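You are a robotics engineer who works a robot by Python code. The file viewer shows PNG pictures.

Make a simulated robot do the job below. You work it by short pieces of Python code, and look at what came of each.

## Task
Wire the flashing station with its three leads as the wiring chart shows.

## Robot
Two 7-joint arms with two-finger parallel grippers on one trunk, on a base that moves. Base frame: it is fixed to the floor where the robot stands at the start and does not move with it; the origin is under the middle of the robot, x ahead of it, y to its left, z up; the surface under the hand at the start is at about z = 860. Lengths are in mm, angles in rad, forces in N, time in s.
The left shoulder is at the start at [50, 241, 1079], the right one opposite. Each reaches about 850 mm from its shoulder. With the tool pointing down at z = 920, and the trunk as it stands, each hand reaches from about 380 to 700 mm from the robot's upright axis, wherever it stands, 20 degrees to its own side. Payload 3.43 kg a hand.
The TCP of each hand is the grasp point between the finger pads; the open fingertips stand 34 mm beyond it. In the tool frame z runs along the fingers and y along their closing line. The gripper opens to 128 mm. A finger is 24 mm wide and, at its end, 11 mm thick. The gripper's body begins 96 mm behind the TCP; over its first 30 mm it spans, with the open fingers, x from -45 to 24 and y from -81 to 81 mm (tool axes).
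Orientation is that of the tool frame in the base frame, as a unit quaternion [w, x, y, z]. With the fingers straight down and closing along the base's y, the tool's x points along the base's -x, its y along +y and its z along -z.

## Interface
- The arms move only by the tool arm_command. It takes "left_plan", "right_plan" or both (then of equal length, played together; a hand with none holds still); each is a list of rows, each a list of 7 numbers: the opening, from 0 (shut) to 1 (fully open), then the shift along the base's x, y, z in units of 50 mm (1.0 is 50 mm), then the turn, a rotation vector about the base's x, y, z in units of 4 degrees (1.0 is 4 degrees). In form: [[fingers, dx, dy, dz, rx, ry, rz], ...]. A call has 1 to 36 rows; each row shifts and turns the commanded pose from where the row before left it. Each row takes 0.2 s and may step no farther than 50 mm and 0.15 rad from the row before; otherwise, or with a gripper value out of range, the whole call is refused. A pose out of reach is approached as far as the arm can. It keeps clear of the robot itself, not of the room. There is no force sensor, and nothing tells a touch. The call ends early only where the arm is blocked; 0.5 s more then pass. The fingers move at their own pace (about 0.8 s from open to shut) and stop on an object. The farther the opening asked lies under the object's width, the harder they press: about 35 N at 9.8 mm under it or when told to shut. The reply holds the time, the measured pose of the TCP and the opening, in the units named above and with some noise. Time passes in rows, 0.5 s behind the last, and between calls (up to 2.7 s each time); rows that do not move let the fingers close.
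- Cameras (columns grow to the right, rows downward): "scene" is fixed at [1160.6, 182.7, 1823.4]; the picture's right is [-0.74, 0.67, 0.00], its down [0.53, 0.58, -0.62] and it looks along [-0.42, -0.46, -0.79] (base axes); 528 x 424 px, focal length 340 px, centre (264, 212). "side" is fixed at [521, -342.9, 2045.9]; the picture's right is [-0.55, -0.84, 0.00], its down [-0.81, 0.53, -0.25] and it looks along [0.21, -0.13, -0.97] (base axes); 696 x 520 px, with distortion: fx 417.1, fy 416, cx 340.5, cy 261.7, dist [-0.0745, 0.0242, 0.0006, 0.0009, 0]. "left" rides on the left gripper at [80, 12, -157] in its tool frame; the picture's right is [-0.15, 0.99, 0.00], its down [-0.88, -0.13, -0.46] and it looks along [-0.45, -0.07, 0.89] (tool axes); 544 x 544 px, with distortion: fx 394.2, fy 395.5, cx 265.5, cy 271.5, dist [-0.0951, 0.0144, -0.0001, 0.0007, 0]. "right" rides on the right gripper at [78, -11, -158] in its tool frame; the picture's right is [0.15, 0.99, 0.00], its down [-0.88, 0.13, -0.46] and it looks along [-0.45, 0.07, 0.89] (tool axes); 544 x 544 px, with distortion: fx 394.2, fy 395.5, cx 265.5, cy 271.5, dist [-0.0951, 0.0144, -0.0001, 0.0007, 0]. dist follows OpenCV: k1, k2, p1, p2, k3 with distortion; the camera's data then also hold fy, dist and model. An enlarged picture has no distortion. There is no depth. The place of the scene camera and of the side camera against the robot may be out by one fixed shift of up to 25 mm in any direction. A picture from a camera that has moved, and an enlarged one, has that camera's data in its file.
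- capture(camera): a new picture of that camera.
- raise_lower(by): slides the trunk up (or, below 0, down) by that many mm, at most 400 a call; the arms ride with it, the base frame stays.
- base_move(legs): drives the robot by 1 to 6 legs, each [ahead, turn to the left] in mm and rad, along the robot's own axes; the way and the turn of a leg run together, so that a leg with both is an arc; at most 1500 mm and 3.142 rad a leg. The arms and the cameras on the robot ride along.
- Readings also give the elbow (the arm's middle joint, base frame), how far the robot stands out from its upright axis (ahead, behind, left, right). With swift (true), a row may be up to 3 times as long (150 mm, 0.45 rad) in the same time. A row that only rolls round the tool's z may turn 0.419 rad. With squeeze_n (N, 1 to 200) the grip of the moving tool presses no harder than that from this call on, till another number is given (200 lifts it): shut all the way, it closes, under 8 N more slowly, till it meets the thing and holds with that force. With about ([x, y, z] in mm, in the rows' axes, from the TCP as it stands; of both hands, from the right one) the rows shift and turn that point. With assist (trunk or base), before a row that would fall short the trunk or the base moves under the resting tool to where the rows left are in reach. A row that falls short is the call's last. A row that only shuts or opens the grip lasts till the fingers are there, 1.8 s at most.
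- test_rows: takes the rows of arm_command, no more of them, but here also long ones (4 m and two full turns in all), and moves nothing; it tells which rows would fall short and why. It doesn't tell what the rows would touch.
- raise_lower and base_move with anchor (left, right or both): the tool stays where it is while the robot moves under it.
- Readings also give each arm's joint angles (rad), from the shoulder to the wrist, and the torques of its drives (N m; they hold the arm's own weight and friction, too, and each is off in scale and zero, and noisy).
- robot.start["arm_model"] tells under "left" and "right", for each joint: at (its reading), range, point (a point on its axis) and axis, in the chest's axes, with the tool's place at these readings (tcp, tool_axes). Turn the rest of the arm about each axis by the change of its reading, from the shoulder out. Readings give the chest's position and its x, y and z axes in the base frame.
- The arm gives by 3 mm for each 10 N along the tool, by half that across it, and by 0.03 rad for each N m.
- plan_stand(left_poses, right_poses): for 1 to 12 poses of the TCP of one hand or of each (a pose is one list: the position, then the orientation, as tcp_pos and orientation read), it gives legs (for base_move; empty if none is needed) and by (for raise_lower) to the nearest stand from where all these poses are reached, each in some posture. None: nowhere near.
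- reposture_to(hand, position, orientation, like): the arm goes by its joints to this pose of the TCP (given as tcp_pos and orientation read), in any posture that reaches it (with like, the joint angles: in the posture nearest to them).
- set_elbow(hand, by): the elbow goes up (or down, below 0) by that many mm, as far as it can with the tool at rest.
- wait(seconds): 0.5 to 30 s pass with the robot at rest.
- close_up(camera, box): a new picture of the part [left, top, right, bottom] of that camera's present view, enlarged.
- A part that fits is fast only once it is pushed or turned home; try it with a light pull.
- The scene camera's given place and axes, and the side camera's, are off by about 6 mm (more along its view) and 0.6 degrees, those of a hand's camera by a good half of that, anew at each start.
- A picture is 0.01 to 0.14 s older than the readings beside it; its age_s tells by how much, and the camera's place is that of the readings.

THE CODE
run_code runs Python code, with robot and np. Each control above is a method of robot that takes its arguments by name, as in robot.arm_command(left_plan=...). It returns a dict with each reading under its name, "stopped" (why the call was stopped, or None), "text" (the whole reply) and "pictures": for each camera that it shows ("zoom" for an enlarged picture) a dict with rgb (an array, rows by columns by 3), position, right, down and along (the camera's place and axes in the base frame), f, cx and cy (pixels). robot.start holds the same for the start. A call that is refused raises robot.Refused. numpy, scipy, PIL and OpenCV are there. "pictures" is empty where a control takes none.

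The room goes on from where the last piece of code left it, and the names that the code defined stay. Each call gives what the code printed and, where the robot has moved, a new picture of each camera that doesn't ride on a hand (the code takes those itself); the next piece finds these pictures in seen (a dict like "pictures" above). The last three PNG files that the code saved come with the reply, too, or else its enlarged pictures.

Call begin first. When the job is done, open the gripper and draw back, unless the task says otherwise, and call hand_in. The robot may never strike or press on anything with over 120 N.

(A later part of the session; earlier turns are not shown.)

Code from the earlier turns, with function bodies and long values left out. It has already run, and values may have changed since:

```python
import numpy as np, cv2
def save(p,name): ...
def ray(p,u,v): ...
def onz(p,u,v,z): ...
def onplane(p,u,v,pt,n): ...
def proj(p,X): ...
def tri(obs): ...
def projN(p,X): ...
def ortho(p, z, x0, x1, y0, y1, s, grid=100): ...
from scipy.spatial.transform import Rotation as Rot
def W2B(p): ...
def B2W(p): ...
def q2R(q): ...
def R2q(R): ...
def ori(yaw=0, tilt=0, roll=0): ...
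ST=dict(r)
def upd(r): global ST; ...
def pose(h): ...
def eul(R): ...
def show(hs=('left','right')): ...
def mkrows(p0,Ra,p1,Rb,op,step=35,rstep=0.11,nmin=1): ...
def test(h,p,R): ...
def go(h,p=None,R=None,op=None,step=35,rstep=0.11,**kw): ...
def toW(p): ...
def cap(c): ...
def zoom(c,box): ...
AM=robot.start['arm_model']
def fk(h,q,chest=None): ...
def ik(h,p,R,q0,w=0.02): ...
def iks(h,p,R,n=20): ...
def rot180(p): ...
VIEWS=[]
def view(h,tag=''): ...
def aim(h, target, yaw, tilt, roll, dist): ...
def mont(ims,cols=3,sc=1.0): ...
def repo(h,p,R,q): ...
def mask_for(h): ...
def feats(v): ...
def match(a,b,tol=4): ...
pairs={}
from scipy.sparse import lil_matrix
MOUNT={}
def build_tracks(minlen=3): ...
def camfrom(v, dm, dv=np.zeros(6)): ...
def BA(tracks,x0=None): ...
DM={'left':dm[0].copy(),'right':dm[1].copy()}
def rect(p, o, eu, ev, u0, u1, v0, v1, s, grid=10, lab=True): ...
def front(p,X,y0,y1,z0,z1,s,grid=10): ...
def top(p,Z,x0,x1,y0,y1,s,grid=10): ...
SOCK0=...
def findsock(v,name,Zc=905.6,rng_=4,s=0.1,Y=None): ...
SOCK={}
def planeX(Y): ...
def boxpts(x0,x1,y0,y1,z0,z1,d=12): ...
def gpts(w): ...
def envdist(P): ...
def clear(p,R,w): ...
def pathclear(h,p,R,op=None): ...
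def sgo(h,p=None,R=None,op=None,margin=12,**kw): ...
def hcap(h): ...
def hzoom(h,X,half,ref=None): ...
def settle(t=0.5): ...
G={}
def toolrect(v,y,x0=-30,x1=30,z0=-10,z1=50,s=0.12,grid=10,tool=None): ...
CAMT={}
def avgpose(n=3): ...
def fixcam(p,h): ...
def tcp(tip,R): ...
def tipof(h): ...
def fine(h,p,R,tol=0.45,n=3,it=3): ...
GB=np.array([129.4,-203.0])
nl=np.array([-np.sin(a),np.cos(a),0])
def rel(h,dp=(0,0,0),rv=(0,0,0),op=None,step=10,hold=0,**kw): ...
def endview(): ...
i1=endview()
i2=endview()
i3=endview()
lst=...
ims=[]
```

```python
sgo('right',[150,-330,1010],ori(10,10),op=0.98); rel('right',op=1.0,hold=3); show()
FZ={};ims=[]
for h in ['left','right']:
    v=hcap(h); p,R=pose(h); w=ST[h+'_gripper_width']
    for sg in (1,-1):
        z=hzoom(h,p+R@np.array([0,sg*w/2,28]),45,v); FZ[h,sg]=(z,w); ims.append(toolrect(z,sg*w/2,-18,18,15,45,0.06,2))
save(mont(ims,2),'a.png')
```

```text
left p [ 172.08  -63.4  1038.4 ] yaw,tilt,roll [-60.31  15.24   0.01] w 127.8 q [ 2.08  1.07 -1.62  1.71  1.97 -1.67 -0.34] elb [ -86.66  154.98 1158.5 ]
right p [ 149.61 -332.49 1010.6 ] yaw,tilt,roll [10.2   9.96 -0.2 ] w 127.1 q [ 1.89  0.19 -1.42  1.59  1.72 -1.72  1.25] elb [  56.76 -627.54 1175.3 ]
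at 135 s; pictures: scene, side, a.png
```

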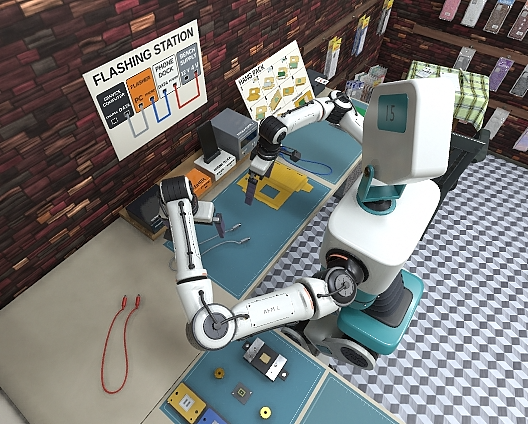

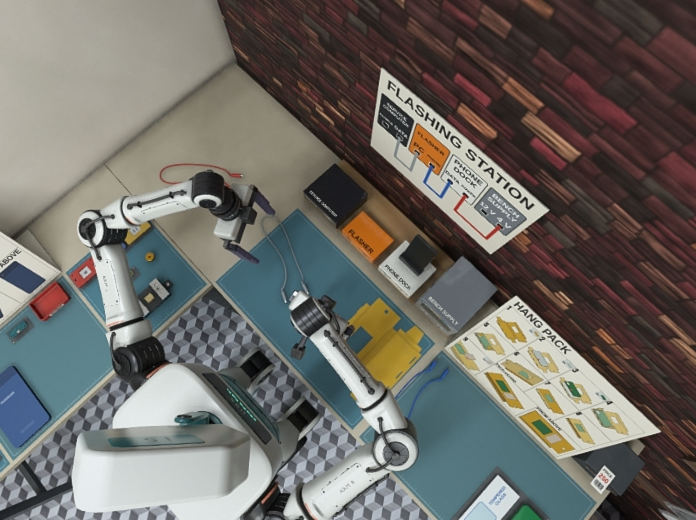

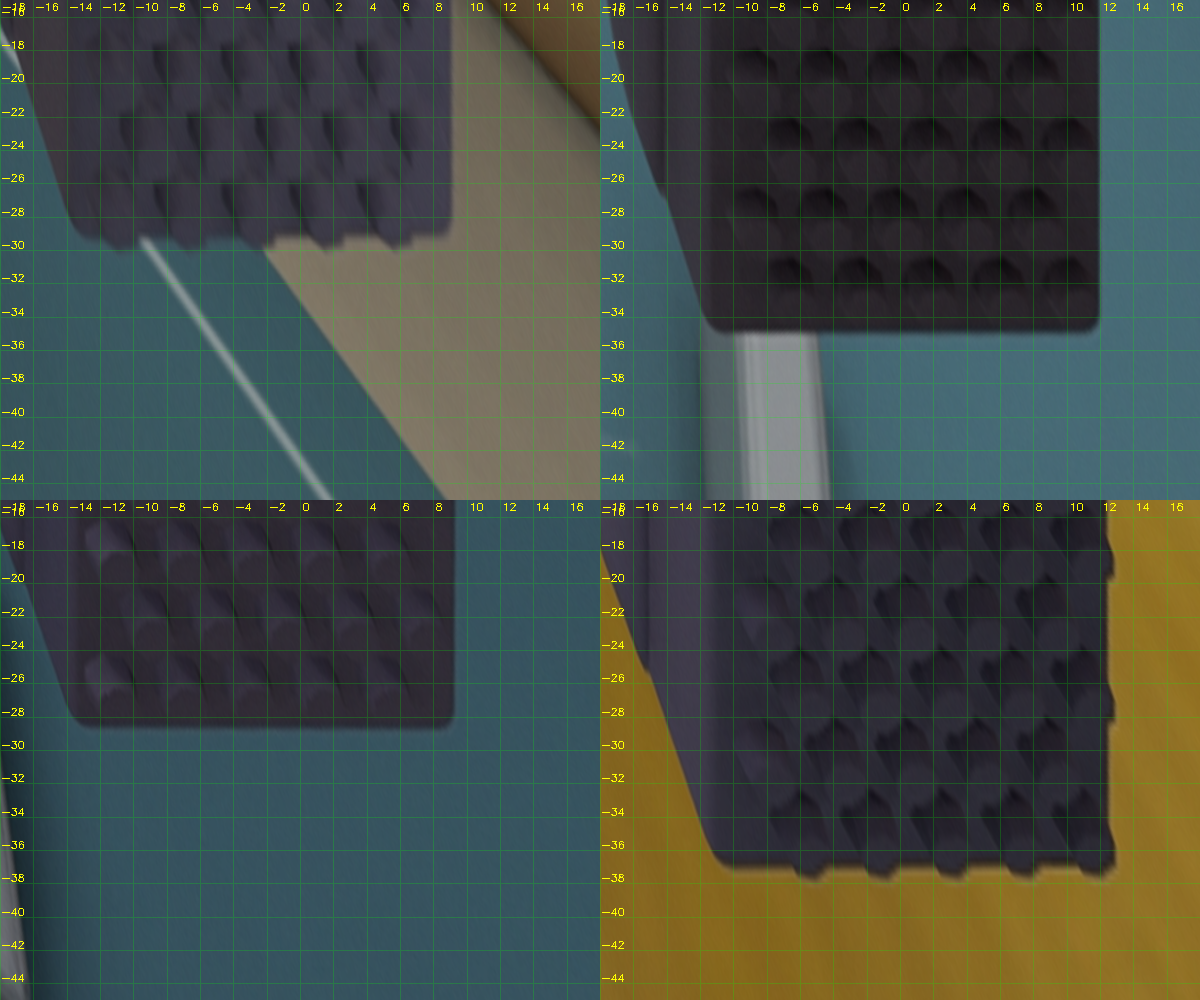

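```python
FO=[]
for (h,sg),(x,zt) in {('left',1):(-9.1,29.15),('left',-1):(-11.95,34.95),('right',1):(-9.2,28.7),('right',-1):(-12.5,37.0)}.items():
    w=FZ[h,sg][1]; c,Rm=CAMT[h]; d=Rm.T@(np.array([x,sg*w/2,zt])-c); FO.append((h,sg,w,d[:2]/d[2]))
def toolfromcam(p,h):
    Rc=np.array([p['right'],p['down'],p['along']]).T; U,_,Vt=np.linalg.svd(Rc); Rc=U@Vt
    c,Rm=MOUNT[h]; R=Rc@Rm.T; return p['position']-R@c,R
def meanpose(a,b): return (a[0]+b[0])/2,Rot.from_matrix(np.array([a[1],b[1]])).mean().as_matrix()
for v in VIEWS:
    if 'kp' not in v: feats(v)
    if 'tool2' not in v: v['tool2']=meanpose(v['tool'],toolfromcam(v,v['hand']))
for i in range(len(VIEWS)):
    for j in range(i+1,len(VIEWS)):
        if (i,j) not in pairs: pairs[i,j]=match(VIEWS[i],VIEWS[j])
def camt(h,d): c,Rm=MOUNT[h]; return c+Rm@d[:3],Rm@Rot.from_rotvec(d[3:]).as_matrix()
def camfrom(v,dm,dv=np.zeros(6)):
    t,R=v['tool2']; c,Rm=camt(v['hand'],dm); R=Rot.from_rotvec(dv[3:]).as_matrix()@R; t=t+dv[:3]
    q={k:v[k] for k in v if k not in('kp','de','dirs','sz')}
    q['position']=t+R@c; q['right'],q['down'],q['along']=(R@Rm).T; return q
def BA(tracks):
    from scipy.optimize._numdiff import approx_derivative, group_columns
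    from scipy.sparse import diags, identity
    from scipy.sparse.linalg import spsolve
    nv=len(VIEWS)
    obs=[(i,k,u) for k,(X,t) in enumerate(tracks) for i,u in t]; no=len(obs)
    oi=np.array([o[0] for o in obs]); ok=np.array([o[1] for o in obs]); ou=np.array([o[2] for o in obs])
    sc=np.array([1,1,1,1e-3,1e-3,1e-3])
    def unpack(x): return x[:12].reshape(2,6)*sc,x[12:12+6*nv].reshape(nv,6)*sc,x[12+6*nv:-3].reshape(-1,3),x[-3:]
    def res(x):
        dm,dv,P,fp=unpack(x); r=np.zeros((no,2))
        for i,v in enumerate(VIEWS):
            q=camfrom(v,dm[int(v['hand']=='right')],dv[i]); m=oi==i
            r[m]=np.array(projN(q,P[ok[m]])).T-ou[m]
        rf=[]
        for h,sg,w,o in FO:
            c,Rm=camt(h,dm[int(h=='right')]); d=Rm.T@(np.array([-12+fp[0],sg*(w/2+0.5+fp[1]),34+fp[2]])-c); rf+=list((d[:2]/d[2]-o)*394/0.35)
        return np.r_[r.ravel()/0.5,(dm/np.array([3,3,3,.006,.006,.006])).ravel(),(dv/np.array([.45,.45,.45,.0012,.0012,.0012])).ravel(),rf,fp/0.5]
    x=np.r_[np.zeros(12+6*nv),np.array([X for X,t in tracks]).ravel(),0,0,0]
    Sp=lil_matrix((2*no+12+6*nv+2*len(FO)+3,len(x)),dtype=int)
    for n,(i,k,u) in enumerate(obs):
        hh=6*int(VIEWS[i]['hand']=='right')
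        Sp[2*n:2*n+2,hh:hh+6]=1; Sp[2*n:2*n+2,12+6*i:18+6*i]=1; Sp[2*n:2*n+2,12+6*nv+3*k:15+6*nv+3*k]=1
    for n in range(12+6*nv): Sp[2*no+n,n]=1
    Sp[2*no+12+6*nv:,:12]=1; Sp[2*no+12+6*nv:,len(x)-3:]=1
    Sp=Sp.tocsr(); grp=group_columns(Sp)
    for it in range(14):
        r=res(x); J=approx_derivative(res,x,method='2-point',abs_step=1e-4,sparsity=(Sp,grp))
        e=np.linalg.norm(r[:2*no].reshape(-1,2),axis=1); c=max(1.2,12/(1+it*1.5))
        w=np.r_[np.repeat(1/(1+(e/c)**2),2),np.ones(len(r)-2*no)]
        H=(J.T@diags(w)@J+1e-4*identity(len(x))).tocsc(); x=x-spsolve(H,J.T@(w*r))
    r=res(x); e=np.linalg.norm(r[:2*no].reshape(-1,2),axis=1)*0.5
    print('obs',no,'median px',np.median(e).round(3),'finger res',r[-11:])
    return unpack(x)
tr=build_tracks()
# add socket centres as tracks
def sockobs(cams):
    T=[]
    for n in SOCK0:
        t=[]
        for k,v in enumerate(cams):
            uv=proj(v,SOCK[n]).round().astype(int)
            if not(15<uv[0]<530 and 15<uv[1]<530) or mask_for(v['hand'])[uv[1],uv[0]]==0: continue
            P,mx=findsock(v,n,906.3)
            if mx>0.76: t.append((k,tuple(proj(v,P))))
        T.append((SOCK[n],t))
    return T
ts=sockobs([camfrom(v,DM[v['hand']]) for v in VIEWS])
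dm,dv,P3,fp=BA(tr+ts)
print(dm*[1,1,1,1e3,1e3,1e3],fp); print((dv*[1,1,1,1e3,1e3,1e3]).std(0)); print(P3[-7:])
m=(P3[:,2]<875)&(P3[:,0]<320); print('table z',np.percentile(P3[m,2],[10,25,50,75,90]))
```

```text
obs 1758 median px 0.184 finger res [-0.58  0.72 -0.47 -0.19 -0.57 -0.76 -0.61  0.18  0.11  0.84 -0.2 ]
[[ 1.81  6.17  4.66  5.43  0.07  8.88]
 [ 2.19  1.92 -4.51 -4.76  8.32  0.75]] [ 0.05  0.42 -0.1 ]
[0.41 0.34 0.45 0.48 0.5  0.49]
[[ 354.29 -127.39  906.74]
 [ 353.37 -214.6   906.65]
 [ 352.5  -278.73  906.71]
 [ 351.6  -360.82  906.59]
 [ 350.78 -420.96  906.71]
 [ 349.7  -505.01  906.75]
 [ 349.   -565.03  906.64]]
table z [859.69 860.57 861.45 862.1  864.22]
at 135 s; pictures: none, as the robot has not moved
```

```python
DM={'left':dm[0].copy(),'right':dm[1].copy()}
for h in DM: CAMT[h]=camt(h,DM[h]); print(CAMT[h][0])
for n,P in zip(SOCK0,P3[-7:]): SOCK[n]=P.copy()
def planeX(Y): return 354.35+0.0121*(Y+127.4)
for n in SOCK: SOCK[n]=np.array([planeX(SOCK[n][1]),SOCK[n][1],906.68])
IYAW=-0.69; IN=np.array([np.cos(np.radians(IYAW)),np.sin(np.radians(IYAW)),0]); IL=np.array([-IN[1],IN[0],0])
def fixcam(p,h):
    t,R=meanpose(pose(h),toolfromcam(p,h)); c,Rm=CAMT[h]; q=dict(p); q['hand']=h; q['tool']=(t,R); q['position']=t+R@c; q['right'],q['down'],q['along']=(R@Rm).T; return q
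R=ori(74,0); sgo('right',tcp([140,-235,915],R),R); settle(); show(['right'])
v=hcap('right'); z=hzoom('right',[140,-215,872],85,v); G['g']=z
save(top(z,877,80,200,-255,-165,0.15,10),'a.png'); save(rot180(v),'b.png')
```

```text
[  71.7    12.88 -155.86]
[  78.56   -8.98 -162.49]
right p [ 140.1  -234.17  948.8 ] yaw,tilt,roll [73.85 -0.23 -0.01] w 127.1 q [ 1.75 -0.16 -1.45  1.2   1.7  -1.73  0.09] elb [  63.28 -521.43 1138.5 ]
at 138 s; pictures: scene, side, a.png, b.png
```

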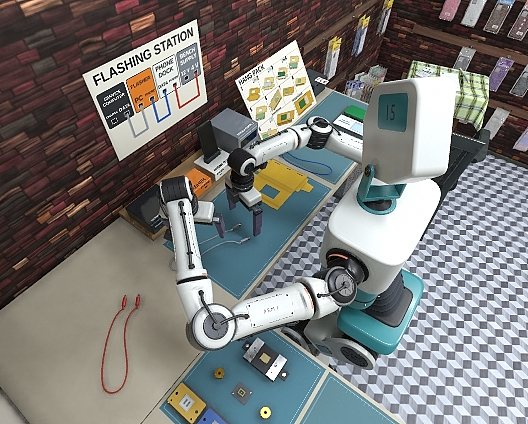

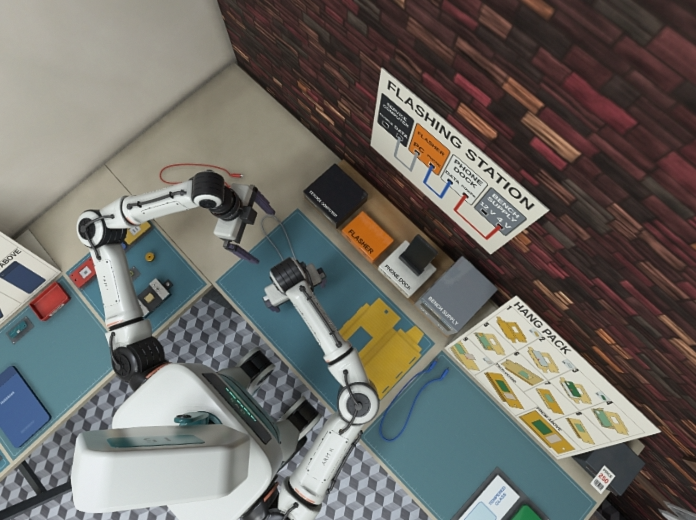

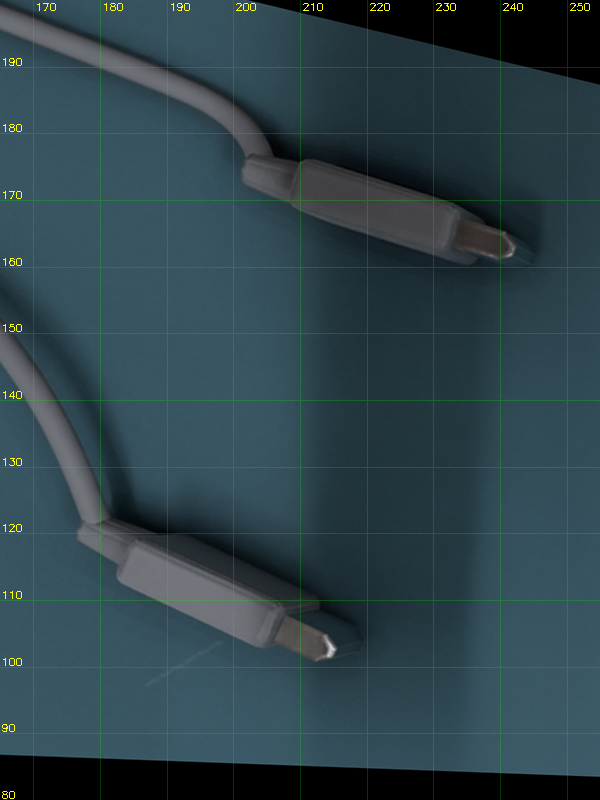

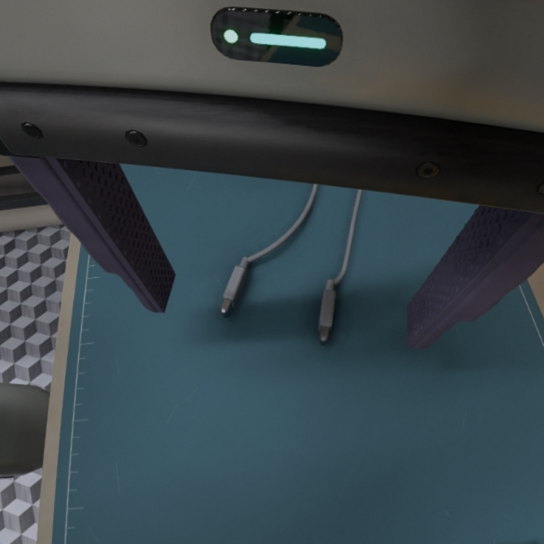

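```python
def refix(p):
    t,R=p['tool']; c,Rm=CAMT[p['hand']]; q=dict(p); q['position']=t+R@c; q['right'],q['down'],q['along']=(R@Rm).T; return q
for k in 'abcde': G[k]=refix(G[k])
a=np.radians(-109); ax=np.array([np.cos(a),np.sin(a),0]); nl=np.array([-np.sin(a),np.cos(a),0])
o=np.r_[GB,0]
ims=[rect(G[k],o+[0,0,877],ax,nl,-25,28,-14,14,0.08,2) for k in 'abc']+[rect(G['c'],o-4*nl,ax,[0,0,1],-25,28,856,884,0.08,2),rect(G['c'],o-2.25*nl,ax,[0,0,1],-25,28,856,884,0.08,2)]
save(mont(ims,2),'a.png')
def Rz(d): return Rot.from_euler('z',d,degrees=True).as_matrix()
def Rx(d): return Rot.from_euler('x',d,degrees=True).as_matrix()
def Ry(d): return Rot.from_euler('y',d,degrees=True).as_matrix()
def ikshow(h,p,R,q0=None):
    q,e=ik(h,p,R,ST[h+'_joint angles'] if q0 is None else q0); rg=np.array(AM[h]['range'])
    print('  ',h,q,'err',round(e,3),'margin',np.minimum(q-rg[:,0],rg[:,1]-q).min().round(2),'elbow',fk(h,q)[2][3].round(),'wrist',fk(h,q)[2][5].round(),clear(p,R,30)); return q
for hy,P,rr in [(0,[190,-260,930],45),(-45,[190,-260,930],45),(-30,[190,-260,930],55)]:
    print(hy,P,rr)
    R1_=Rz(hy)@Rx(rr)@ori(180,0); R2_=Rz(hy)@Rx(rr-90)@ori(0,15)
    ikshow('right',tcp(P,R1_),R1_,[1.75,.3,-1.45,1.5,1.7,-1.3,-1.5]); ikshow('left',tcp(P,R2_),R2_)
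```

```text
0 [190, -260, 930] 45
   right [ 1.35  0.42 -1.14  1.63  1.71 -1.2  -2.02] err 0.0 margin 0.81 elbow [  50. -699. 1025.] wrist [ 190. -451. 1121.] (51.1, 'finger', 'table')
   left [ 1.19  1.   -0.99  2.03  1.7  -1.09  1.04] err 0.0 margin 0.49 elbow [ -62.  146. 1023.] wrist [ 120.  -76. 1114.] (48.9, 'finger', 'table')
-45 [190, -260, 930] 45
   right [ 1.61  0.41 -1.47  2.05  1.03 -1.16 -0.6 ] err 0.0 margin 0.46 elbow [  57. -694. 1094.] wrist [  55. -395. 1121.] (51.1, 'finger', 'table')
   left [ 1.42  0.67 -1.2   1.32  2.18 -1.6   0.04] err 0.0 margin 0.41 elbow [  19.   71. 1049.] wrist [ 271.  -80. 1114.] (48.9, 'finger', 'table')
-30 [190, -260, 930] 55
   right [ 1.28  0.56 -1.25  2.08  1.02 -0.96 -1.08] err 0.0 margin 0.43 elbow [  28. -738. 1009.] wrist [  79. -452. 1085.] (48.2, 'finger', 'table')
   left [ 1.46  0.8  -1.22  1.65  1.99 -1.39  0.41] err 0.0 margin 0.62 elbow [  -6.  104. 1062.] wrist [ 204.  -96. 1144.] (52.0, 'finger', 'table')
at 138 s; pictures: a.png
```

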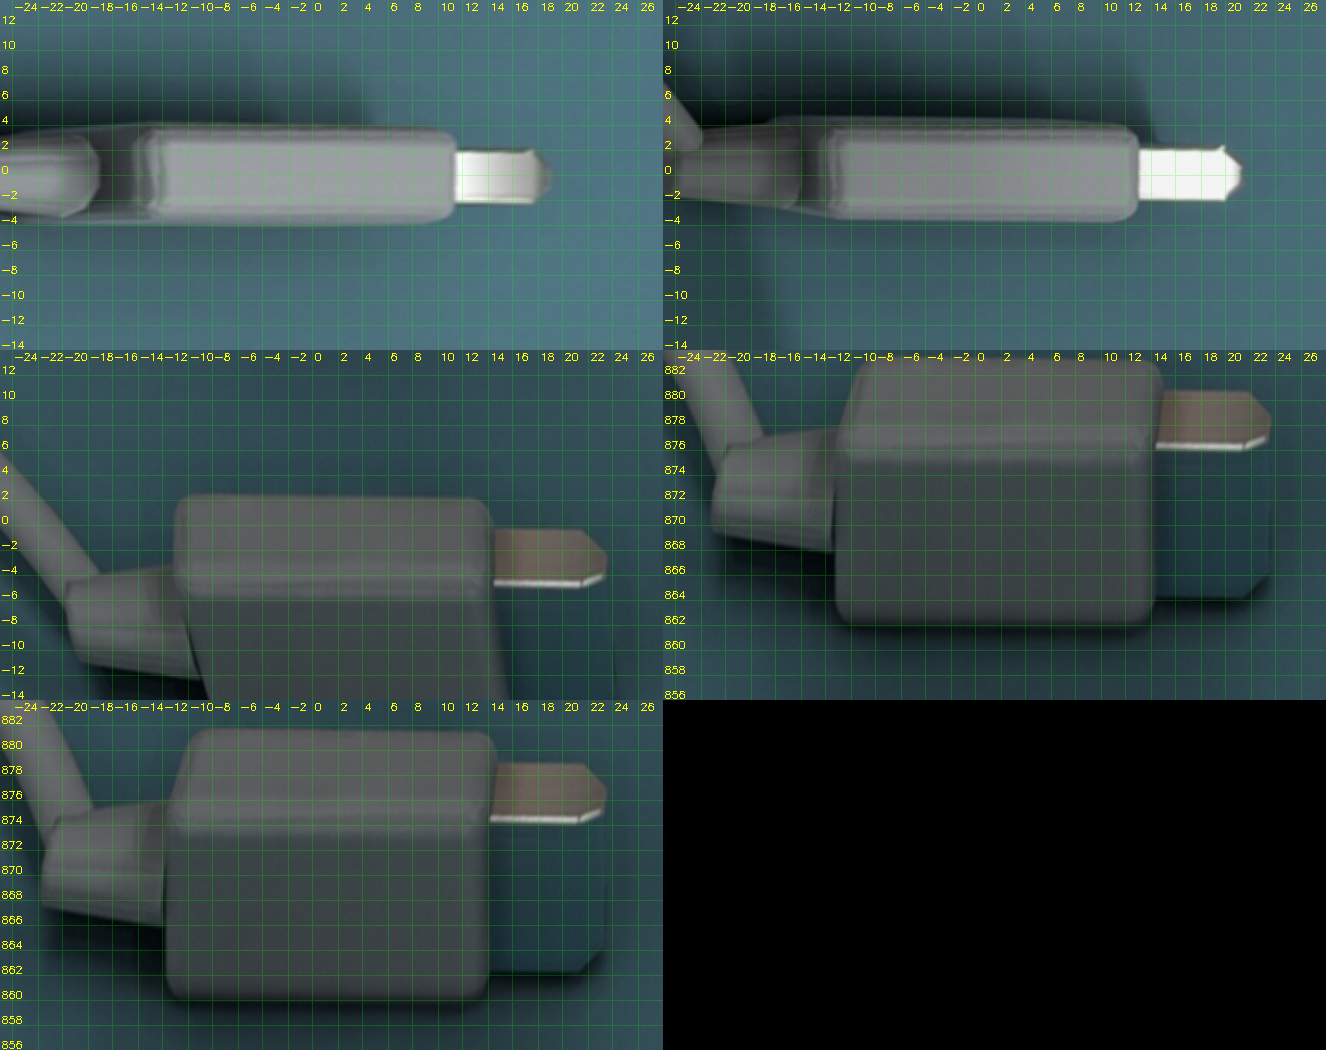

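```python
def dirv(yaw): a=np.radians(yaw); return np.array([np.cos(a),np.sin(a),0]),np.array([-np.sin(a),np.cos(a),0])
def plugtop(v,F,yaw,z,s=0.08,u=(-38,16),w=12,grid=2):
    ax,nl=dirv(yaw); return rect(v,[F[0],F[1],z],ax,nl,u[0],u[1],-w,w,s,grid)
F=np.array([165.5,-233.3,0]); yaw=-107.5; ax,nl=dirv(yaw)
R=ori(yaw+180,0)
sgo('right',tcp(F+13.5*ax+[0,0,888],R),R,op=0.28); settle(); show(['right'])
z=hzoom('right',F+[0,0,872]-8*ax,45); 
sgo('left',*aim('left',[165,-235,875],-15,35,0,420)); settle(); show(['left'])
zl=hzoom('left',F+[0,0,880],40)
save(mont([plugtop(z,F,yaw,876),plugtop(z,F,yaw,874),rect(zl,F-2.25*nl,ax,[0,0,1],-28,28,855,900,0.08,2),rot180(zl)],2),'a.png'); print(tipof('right'),F+13.5*ax)
```

```text
right p [ 161.34 -246.47  921.8 ] yaw,tilt,roll [72.36  0.34  0.13] w 35.7 q [ 1.7  -0.12 -1.48  1.19  1.66 -1.68  0.05] elb [  68.14 -533.38 1121.6 ]
left p [  34.61 -136.66 1026.5 ] yaw,tilt,roll [-28.64  28.56   1.78] w 127.8 q [ 2.23  1.3  -1.48  2.52  1.9  -1.5   0.77] elb [-154.95  187.52 1142.4 ]
[ 161.33 -246.26  887.9 ] [ 161.44 -246.18    0.  ]
at 142 s; pictures: scene, side, a.png
```

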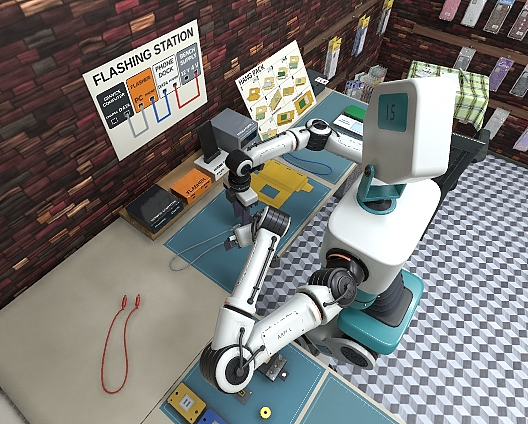

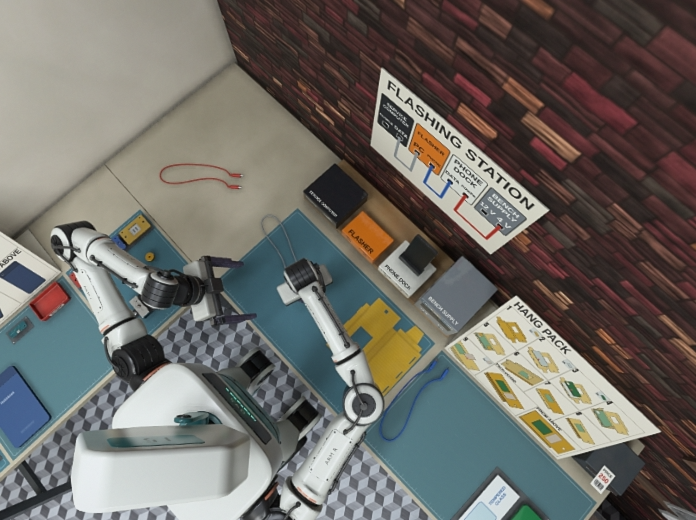

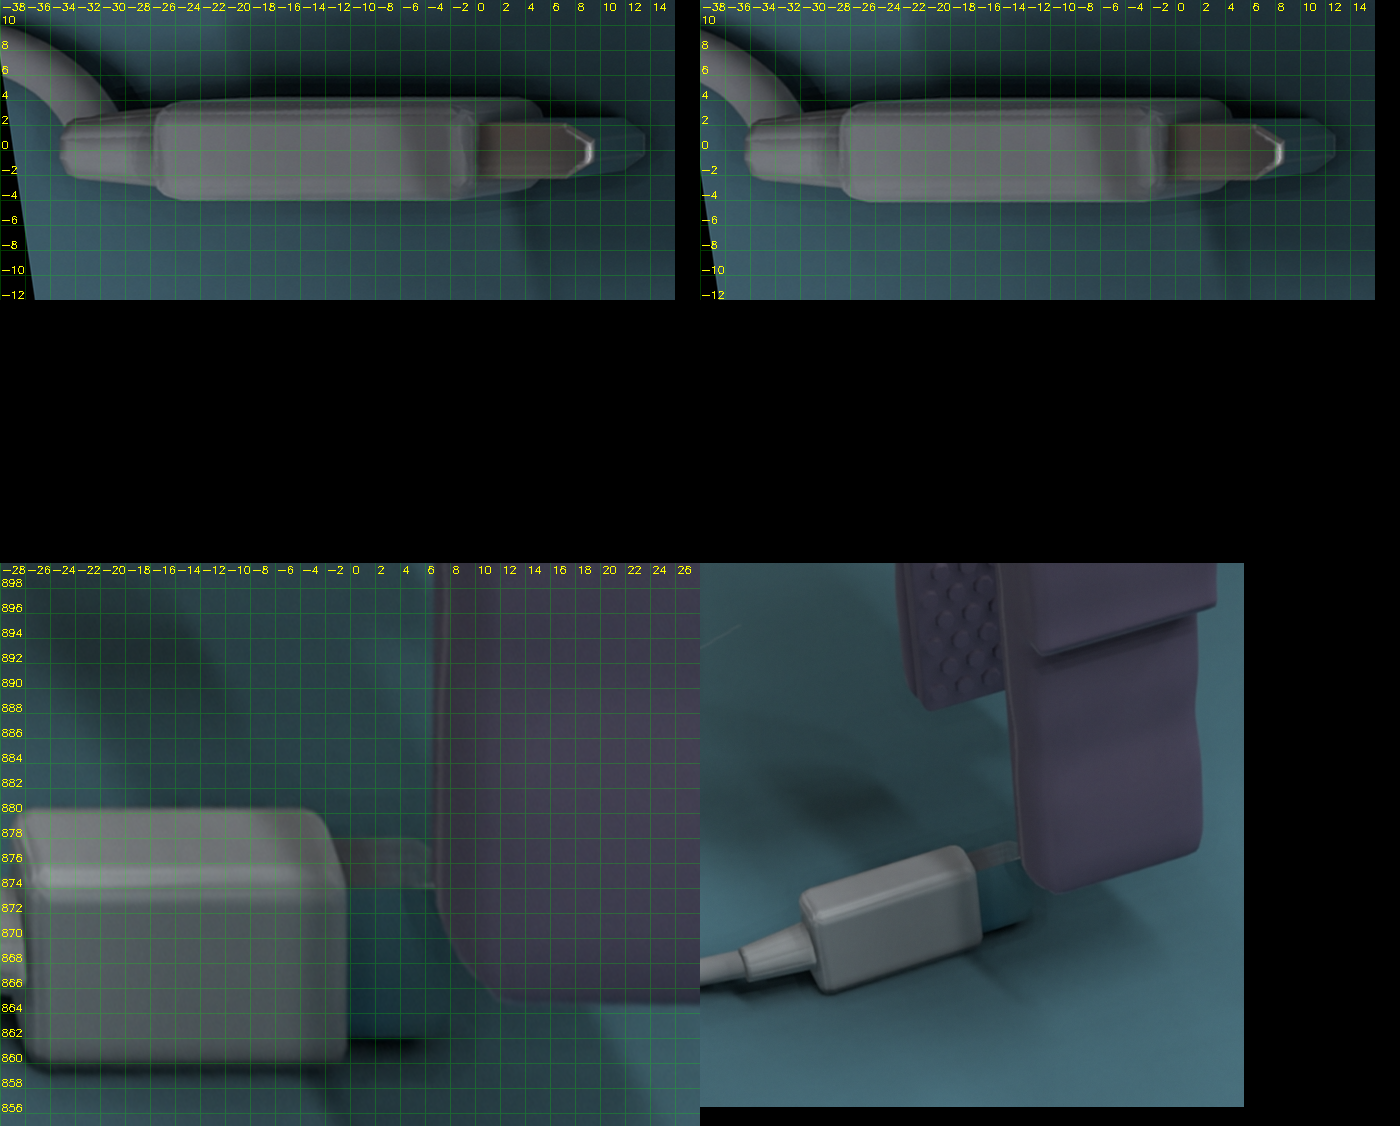

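```python
rel('right',-0.6*ax+[0,0,-25.0],step=6,op=0.2); print(tipof('right'))
zl=hzoom('left',F+[0,0,872],35); i1=rot180(zl)
rel('right',op=0.06,hold=2); rel('right',op=0.0,hold=3); show(['right'])
zl=hzoom('left',F+[0,0,872],35); i2=rot180(zl)
save(mont([i1,i2],2),'a.png')
```

```text
[ 162.44 -246.28  864.1 ]
right p [ 162.46 -246.5   898.1 ] yaw,tilt,roll [72.36  0.34  0.13] w 3.4 q [ 1.65 -0.12 -1.5   1.2   1.63 -1.65  0.06] elb [  73.11 -535.54 1104.2 ]
at 146 s; pictures: scene, side, a.png
```

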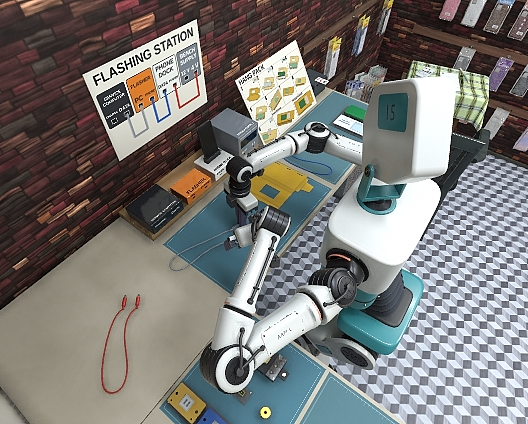

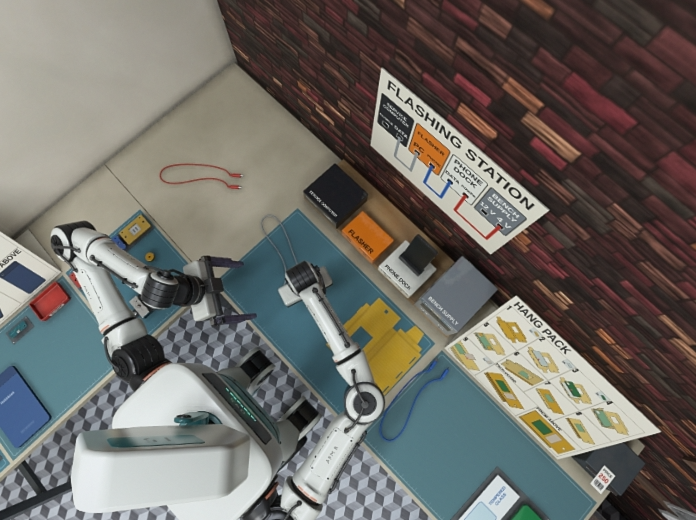

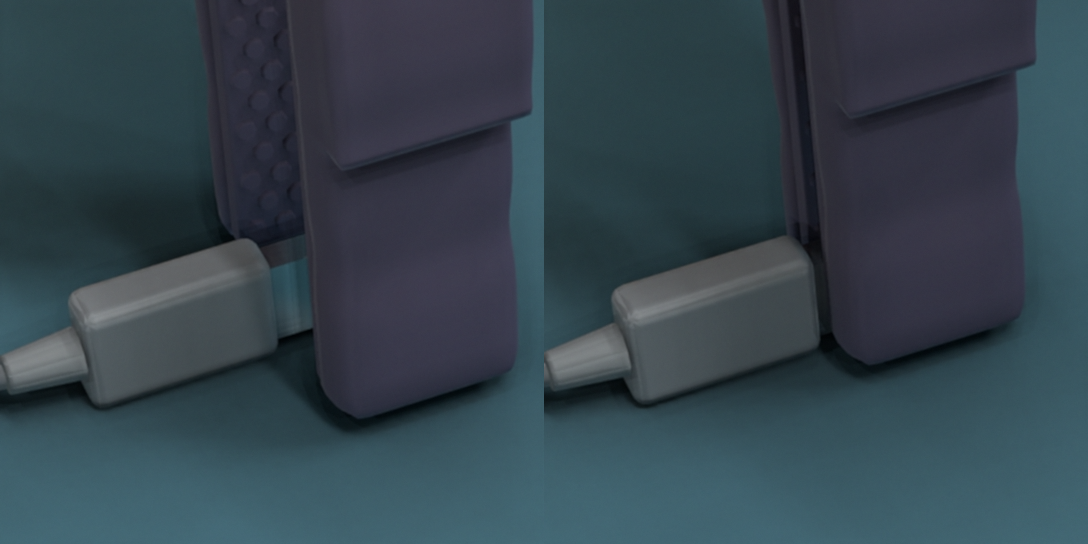

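```python
def sgo(h,p=None,R=None,op=None,margin=12,**kw):
    p0,Ra=pose(h); p=p0 if p is None else np.array(p,float); R=Ra if R is None else R
    c=pathclear(h,p,R,op)
    if c[0]<margin: raise Exception('clearance %s'%(c,))
    r=go(h,p,R,op,**kw)
    if r.get('stopped'): raise Exception('stopped')
    p1,Rb=pose(h)
    if np.linalg.norm(p1-p)>5 or Rot.from_matrix(Rb@R.T).magnitude()>0.03: print(r['text'][-300:]); raise Exception('fell short %s'%(p1-p))
    return r
from scipy.spatial import cKDTree
def handgap(pl,Rl,wl,pr,Rr,wr,skipfingers=True):
    A=gpts(wl); B=gpts(wr); out=[]
    for a in A:
        for b in B:
            if skipfingers and a=='finger' and b=='finger': continue
            out.append((round(float(cKDTree(pl+A[a]@Rl.T).query(pr+B[b]@Rr.T)[0].min()),1),a,b))
    return min(out)
HY=-30; HP=np.array([190,-250,935.])
R1_=Rz(HY)@Rx(45)@ori(180,0); R2_=Rz(HY)@Rx(-45)@ori(0,15)
PLr=np.array([-13.5,0,29.3])
pr_=HP-R1_@PLr
# plug body front centre in the inserting tool's frame
def grip_offset(tilt,depth=10.,gap=3.):
    R=ori(0,tilt); t=np.radians(tilt)
    return R.T@np.array([12*np.cos(t)+gap,0,depth])+np.array([0,0,34.])
PLl=grip_offset(15); pl_=HP-R2_@PLl
print(PLl,handgap(pl_,R2_,36,pr_,R1_,4),handgap(pl_-60*R2_[:,2],R2_,36,pr_,R1_,4))
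sgo('left',pl_-110*R2_[:,2],R2_,op=0.3)
rel('right',[0,0,40],step=8)
test('right',pr_,R1_)
sgo('right',pr_,R1_,step=15,rstep=0.07); settle(); show()
v=hcap('left'); save(rot180(v),'a.png')
```

```text
[-16.68   0.    28.12] (56.9, 'body', 'body') (88.0, 'finger', 'body')
right 14 every row is in reach
left p [ 192.02 -145.51 1024.9 ] yaw,tilt,roll [-30.03  15.32 -44.98] w 37.8 q [ 1.85  0.99 -1.64  1.45  2.48 -1.47  0.09] elb [ -52.25  141.67 1131.2 ]
right p [ 191.84 -274.09  955.6 ] yaw,tilt,roll [150.06  -0.41 -45.02] w 3.4 q [ 1.58  0.47 -1.45  1.91  1.28 -0.97 -1.08] elb [  53.17 -712.29 1087.1 ]
at 155 s; pictures: scene, side, a.png
```

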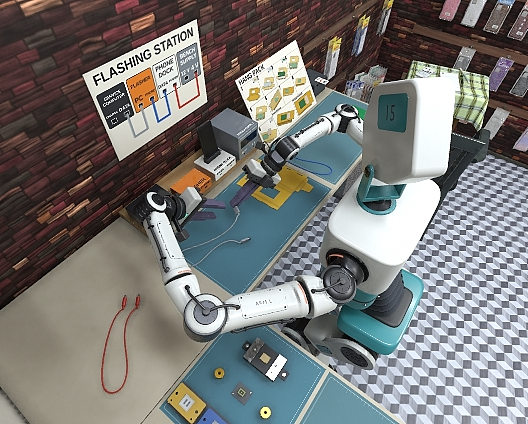

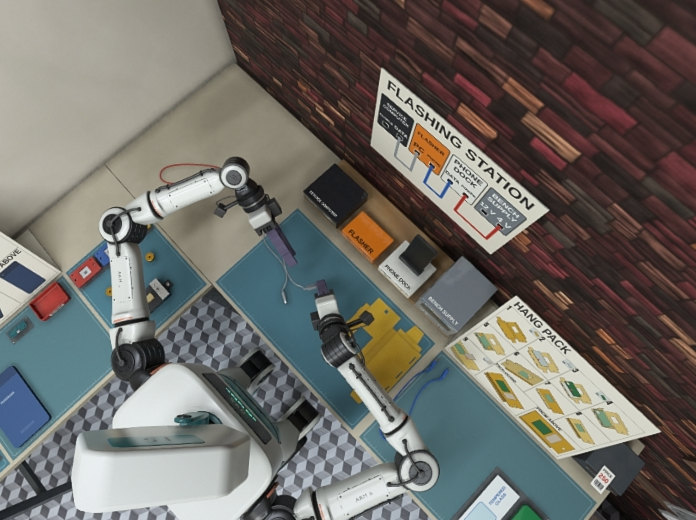

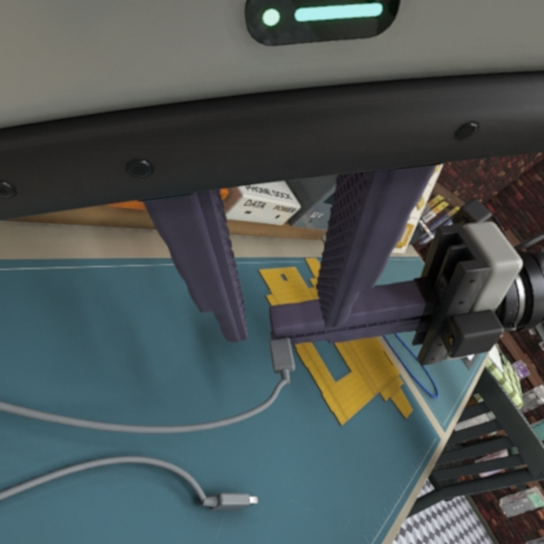

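```python
PF=Rz(HY)@Rx(-45)
def plugface(v,O,PF,n,u=(-40,14),w=20,s=0.08,grid=2): return rect(v,O+n*PF[:,2],-PF[:,1],PF[:,0],-w,w,u[0],u[1],s,grid)
sgo('left',pl_-35*R2_[:,2],R2_,step=15); settle(); show()
z=hzoom('left',HP-10*PF[:,0],55)
t,R=z['tool']; print('plug goal in world by left',t+35*R[:,2]+R@PLl-HP,'by right',pose('right')[0]+pose('right')[1]@PLr-HP)
zr=hzoom('right',HP-10*PF[:,0],60)
save(mont([plugface(z,HP,PF,4),rot180(z),rot180(zr)],3),'a.png')
```

```text
left p [ 182.15 -197.18  974.8 ] yaw,tilt,roll [-30.03  15.32 -44.98] w 37.8 q [ 1.75  0.96 -1.65  1.6   2.42 -1.27  0.14] elb [ -43.1   138.53 1112.7 ]
right p [ 191.84 -274.09  955.6 ] yaw,tilt,roll [150.06  -0.41 -45.02] w 3.4 q [ 1.58  0.47 -1.45  1.91  1.28 -0.97 -1.08] elb [  53.17 -712.29 1087.1 ]
plug goal in world by left [-0.29  2.06 -0.59] by right [ 0.7   0.57 -0.18]
at 157 s; pictures: scene, side, a.png
```

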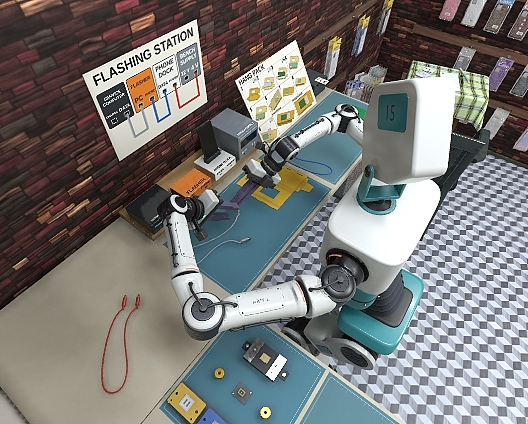

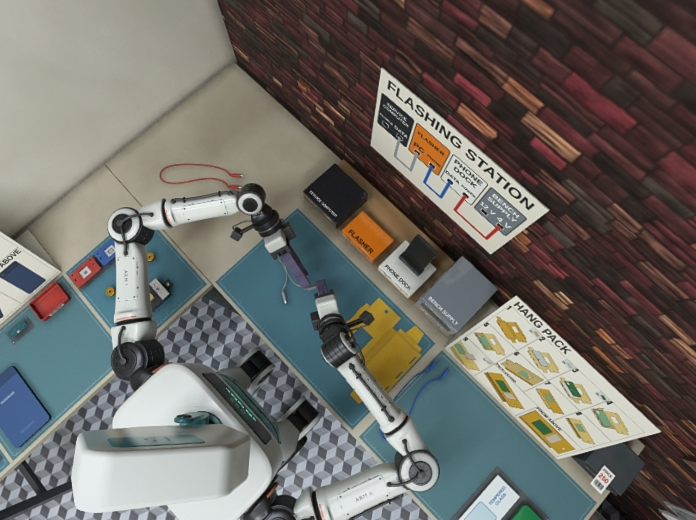

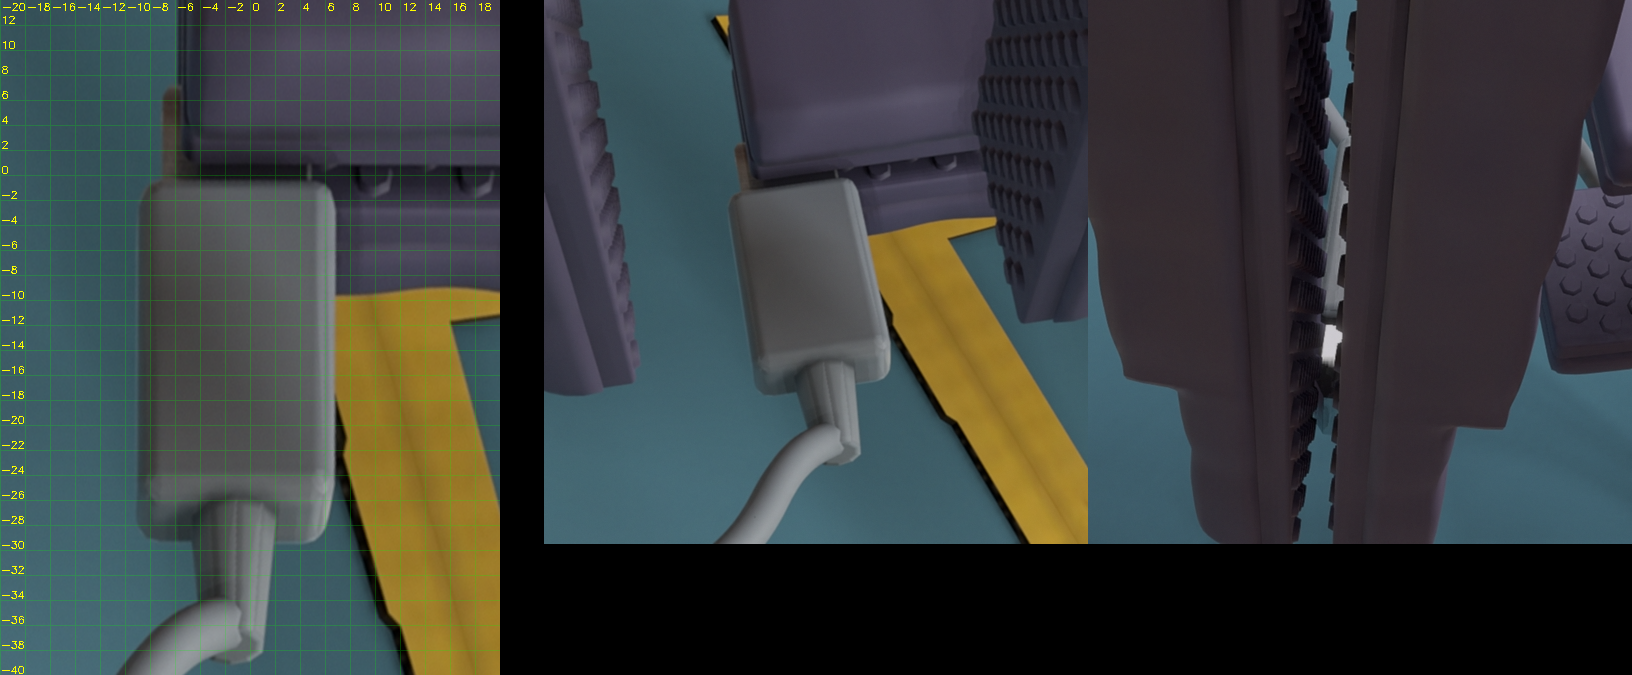

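```python
rel('left',35*R2_[:,2]+PF@np.array([0.8,-0.5,-0.3]),step=7,op=0.22); show()
def inhand(h,PL,tilt=15,half=50):
    t,R=pose(h); z=hzoom(h,t+R@PL,half); t,R=z['tool']; return z,t+R@PL,R@ori(0,tilt).T
z,O,PFh=inhand('left',PLl)
save(mont([plugface(z,O,PFh,4),rot180(z),rot180(hzoom('right',HP-10*PF[:,0],70))],3),'a.png')
```

```text
left p [ 175.99 -225.22  950.9 ] yaw,tilt,roll [-30.03  15.32 -44.98] w 28.0 q [ 1.76  0.93 -1.71  1.66  2.42 -1.17  0.15] elb [ -36.08  127.16 1112.2 ]
right p [ 191.86 -273.99  955.7 ] yaw,tilt,roll [150.06  -0.41 -45.02] w 3.4 q [ 1.59  0.47 -1.45  1.91  1.29 -0.98 -1.08] elb [  53.09 -712.18 1082.7 ]
at 158 s; pictures: scene, side, a.png
```

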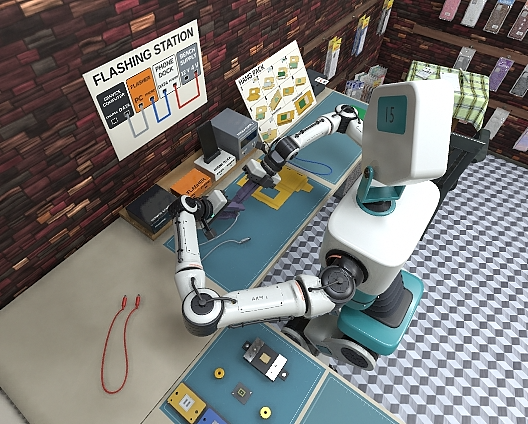

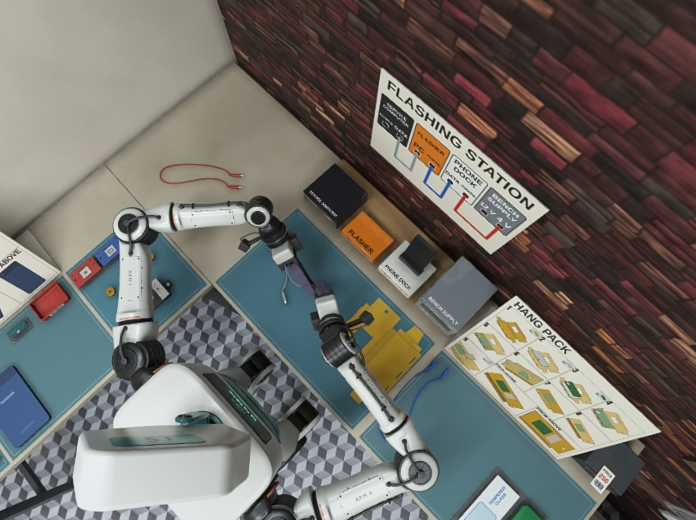

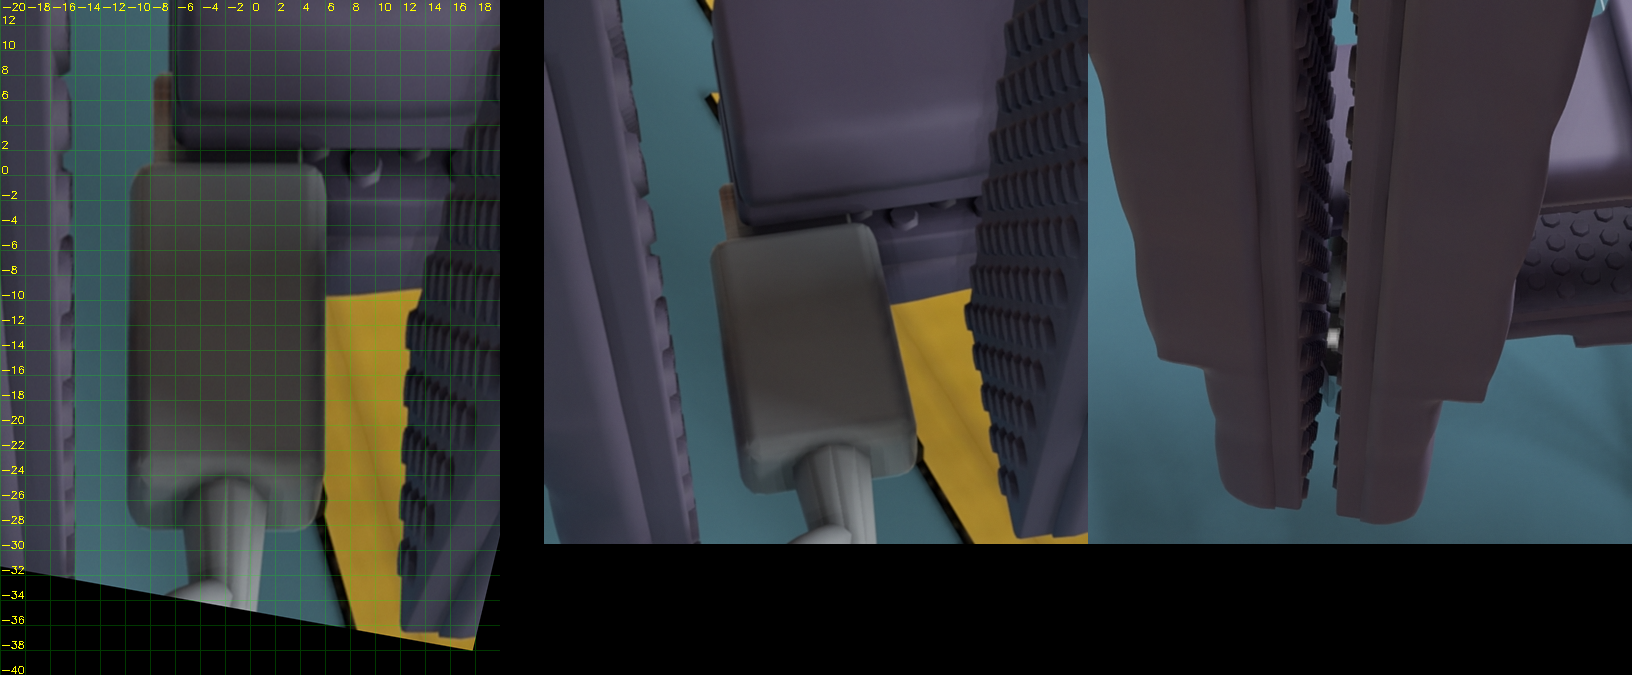

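```python
rel('left',PF@np.array([0.6,1.8,0]),hold=1)
z,O,PFh=inhand('left',PLl); i1=plugface(z,O,PFh,4)
rel('left',op=0.11,hold=2); rel('left',op=0.0,hold=2); print(ST['left_gripper_width'])
z,O,PFh=inhand('left',PLl); i2=plugface(z,O,PFh,4)
if 12<ST['left_gripper_width']<17:
    rel('right',op=0.2,hold=2)
    rel('right',-30*R1_[:,2]+10*PF[:,0],step=10)
z,O,PFh=inhand('left',PLl); i3=plugface(z,O,PFh,4); show()
save(mont([i1,i2,i3],3),'a.png')
```

```text
14.7
left p [ 179.07 -225.14  950.1 ] yaw,tilt,roll [-29.93  15.22 -45.12] w 14.7 q [ 1.75  0.93 -1.71  1.65  2.42 -1.17  0.15] elb [ -31.73  128.9  1111.4 ]
right p [ 188.02 -298.73  975.4 ] yaw,tilt,roll [150.02  -0.32 -44.93] w 25.3 q [ 1.62  0.54 -1.41  1.95  1.36 -1.   -1.13] elb [  39.34 -733.52 1094.5 ]
at 163 s; pictures: scene, side, a.png
```

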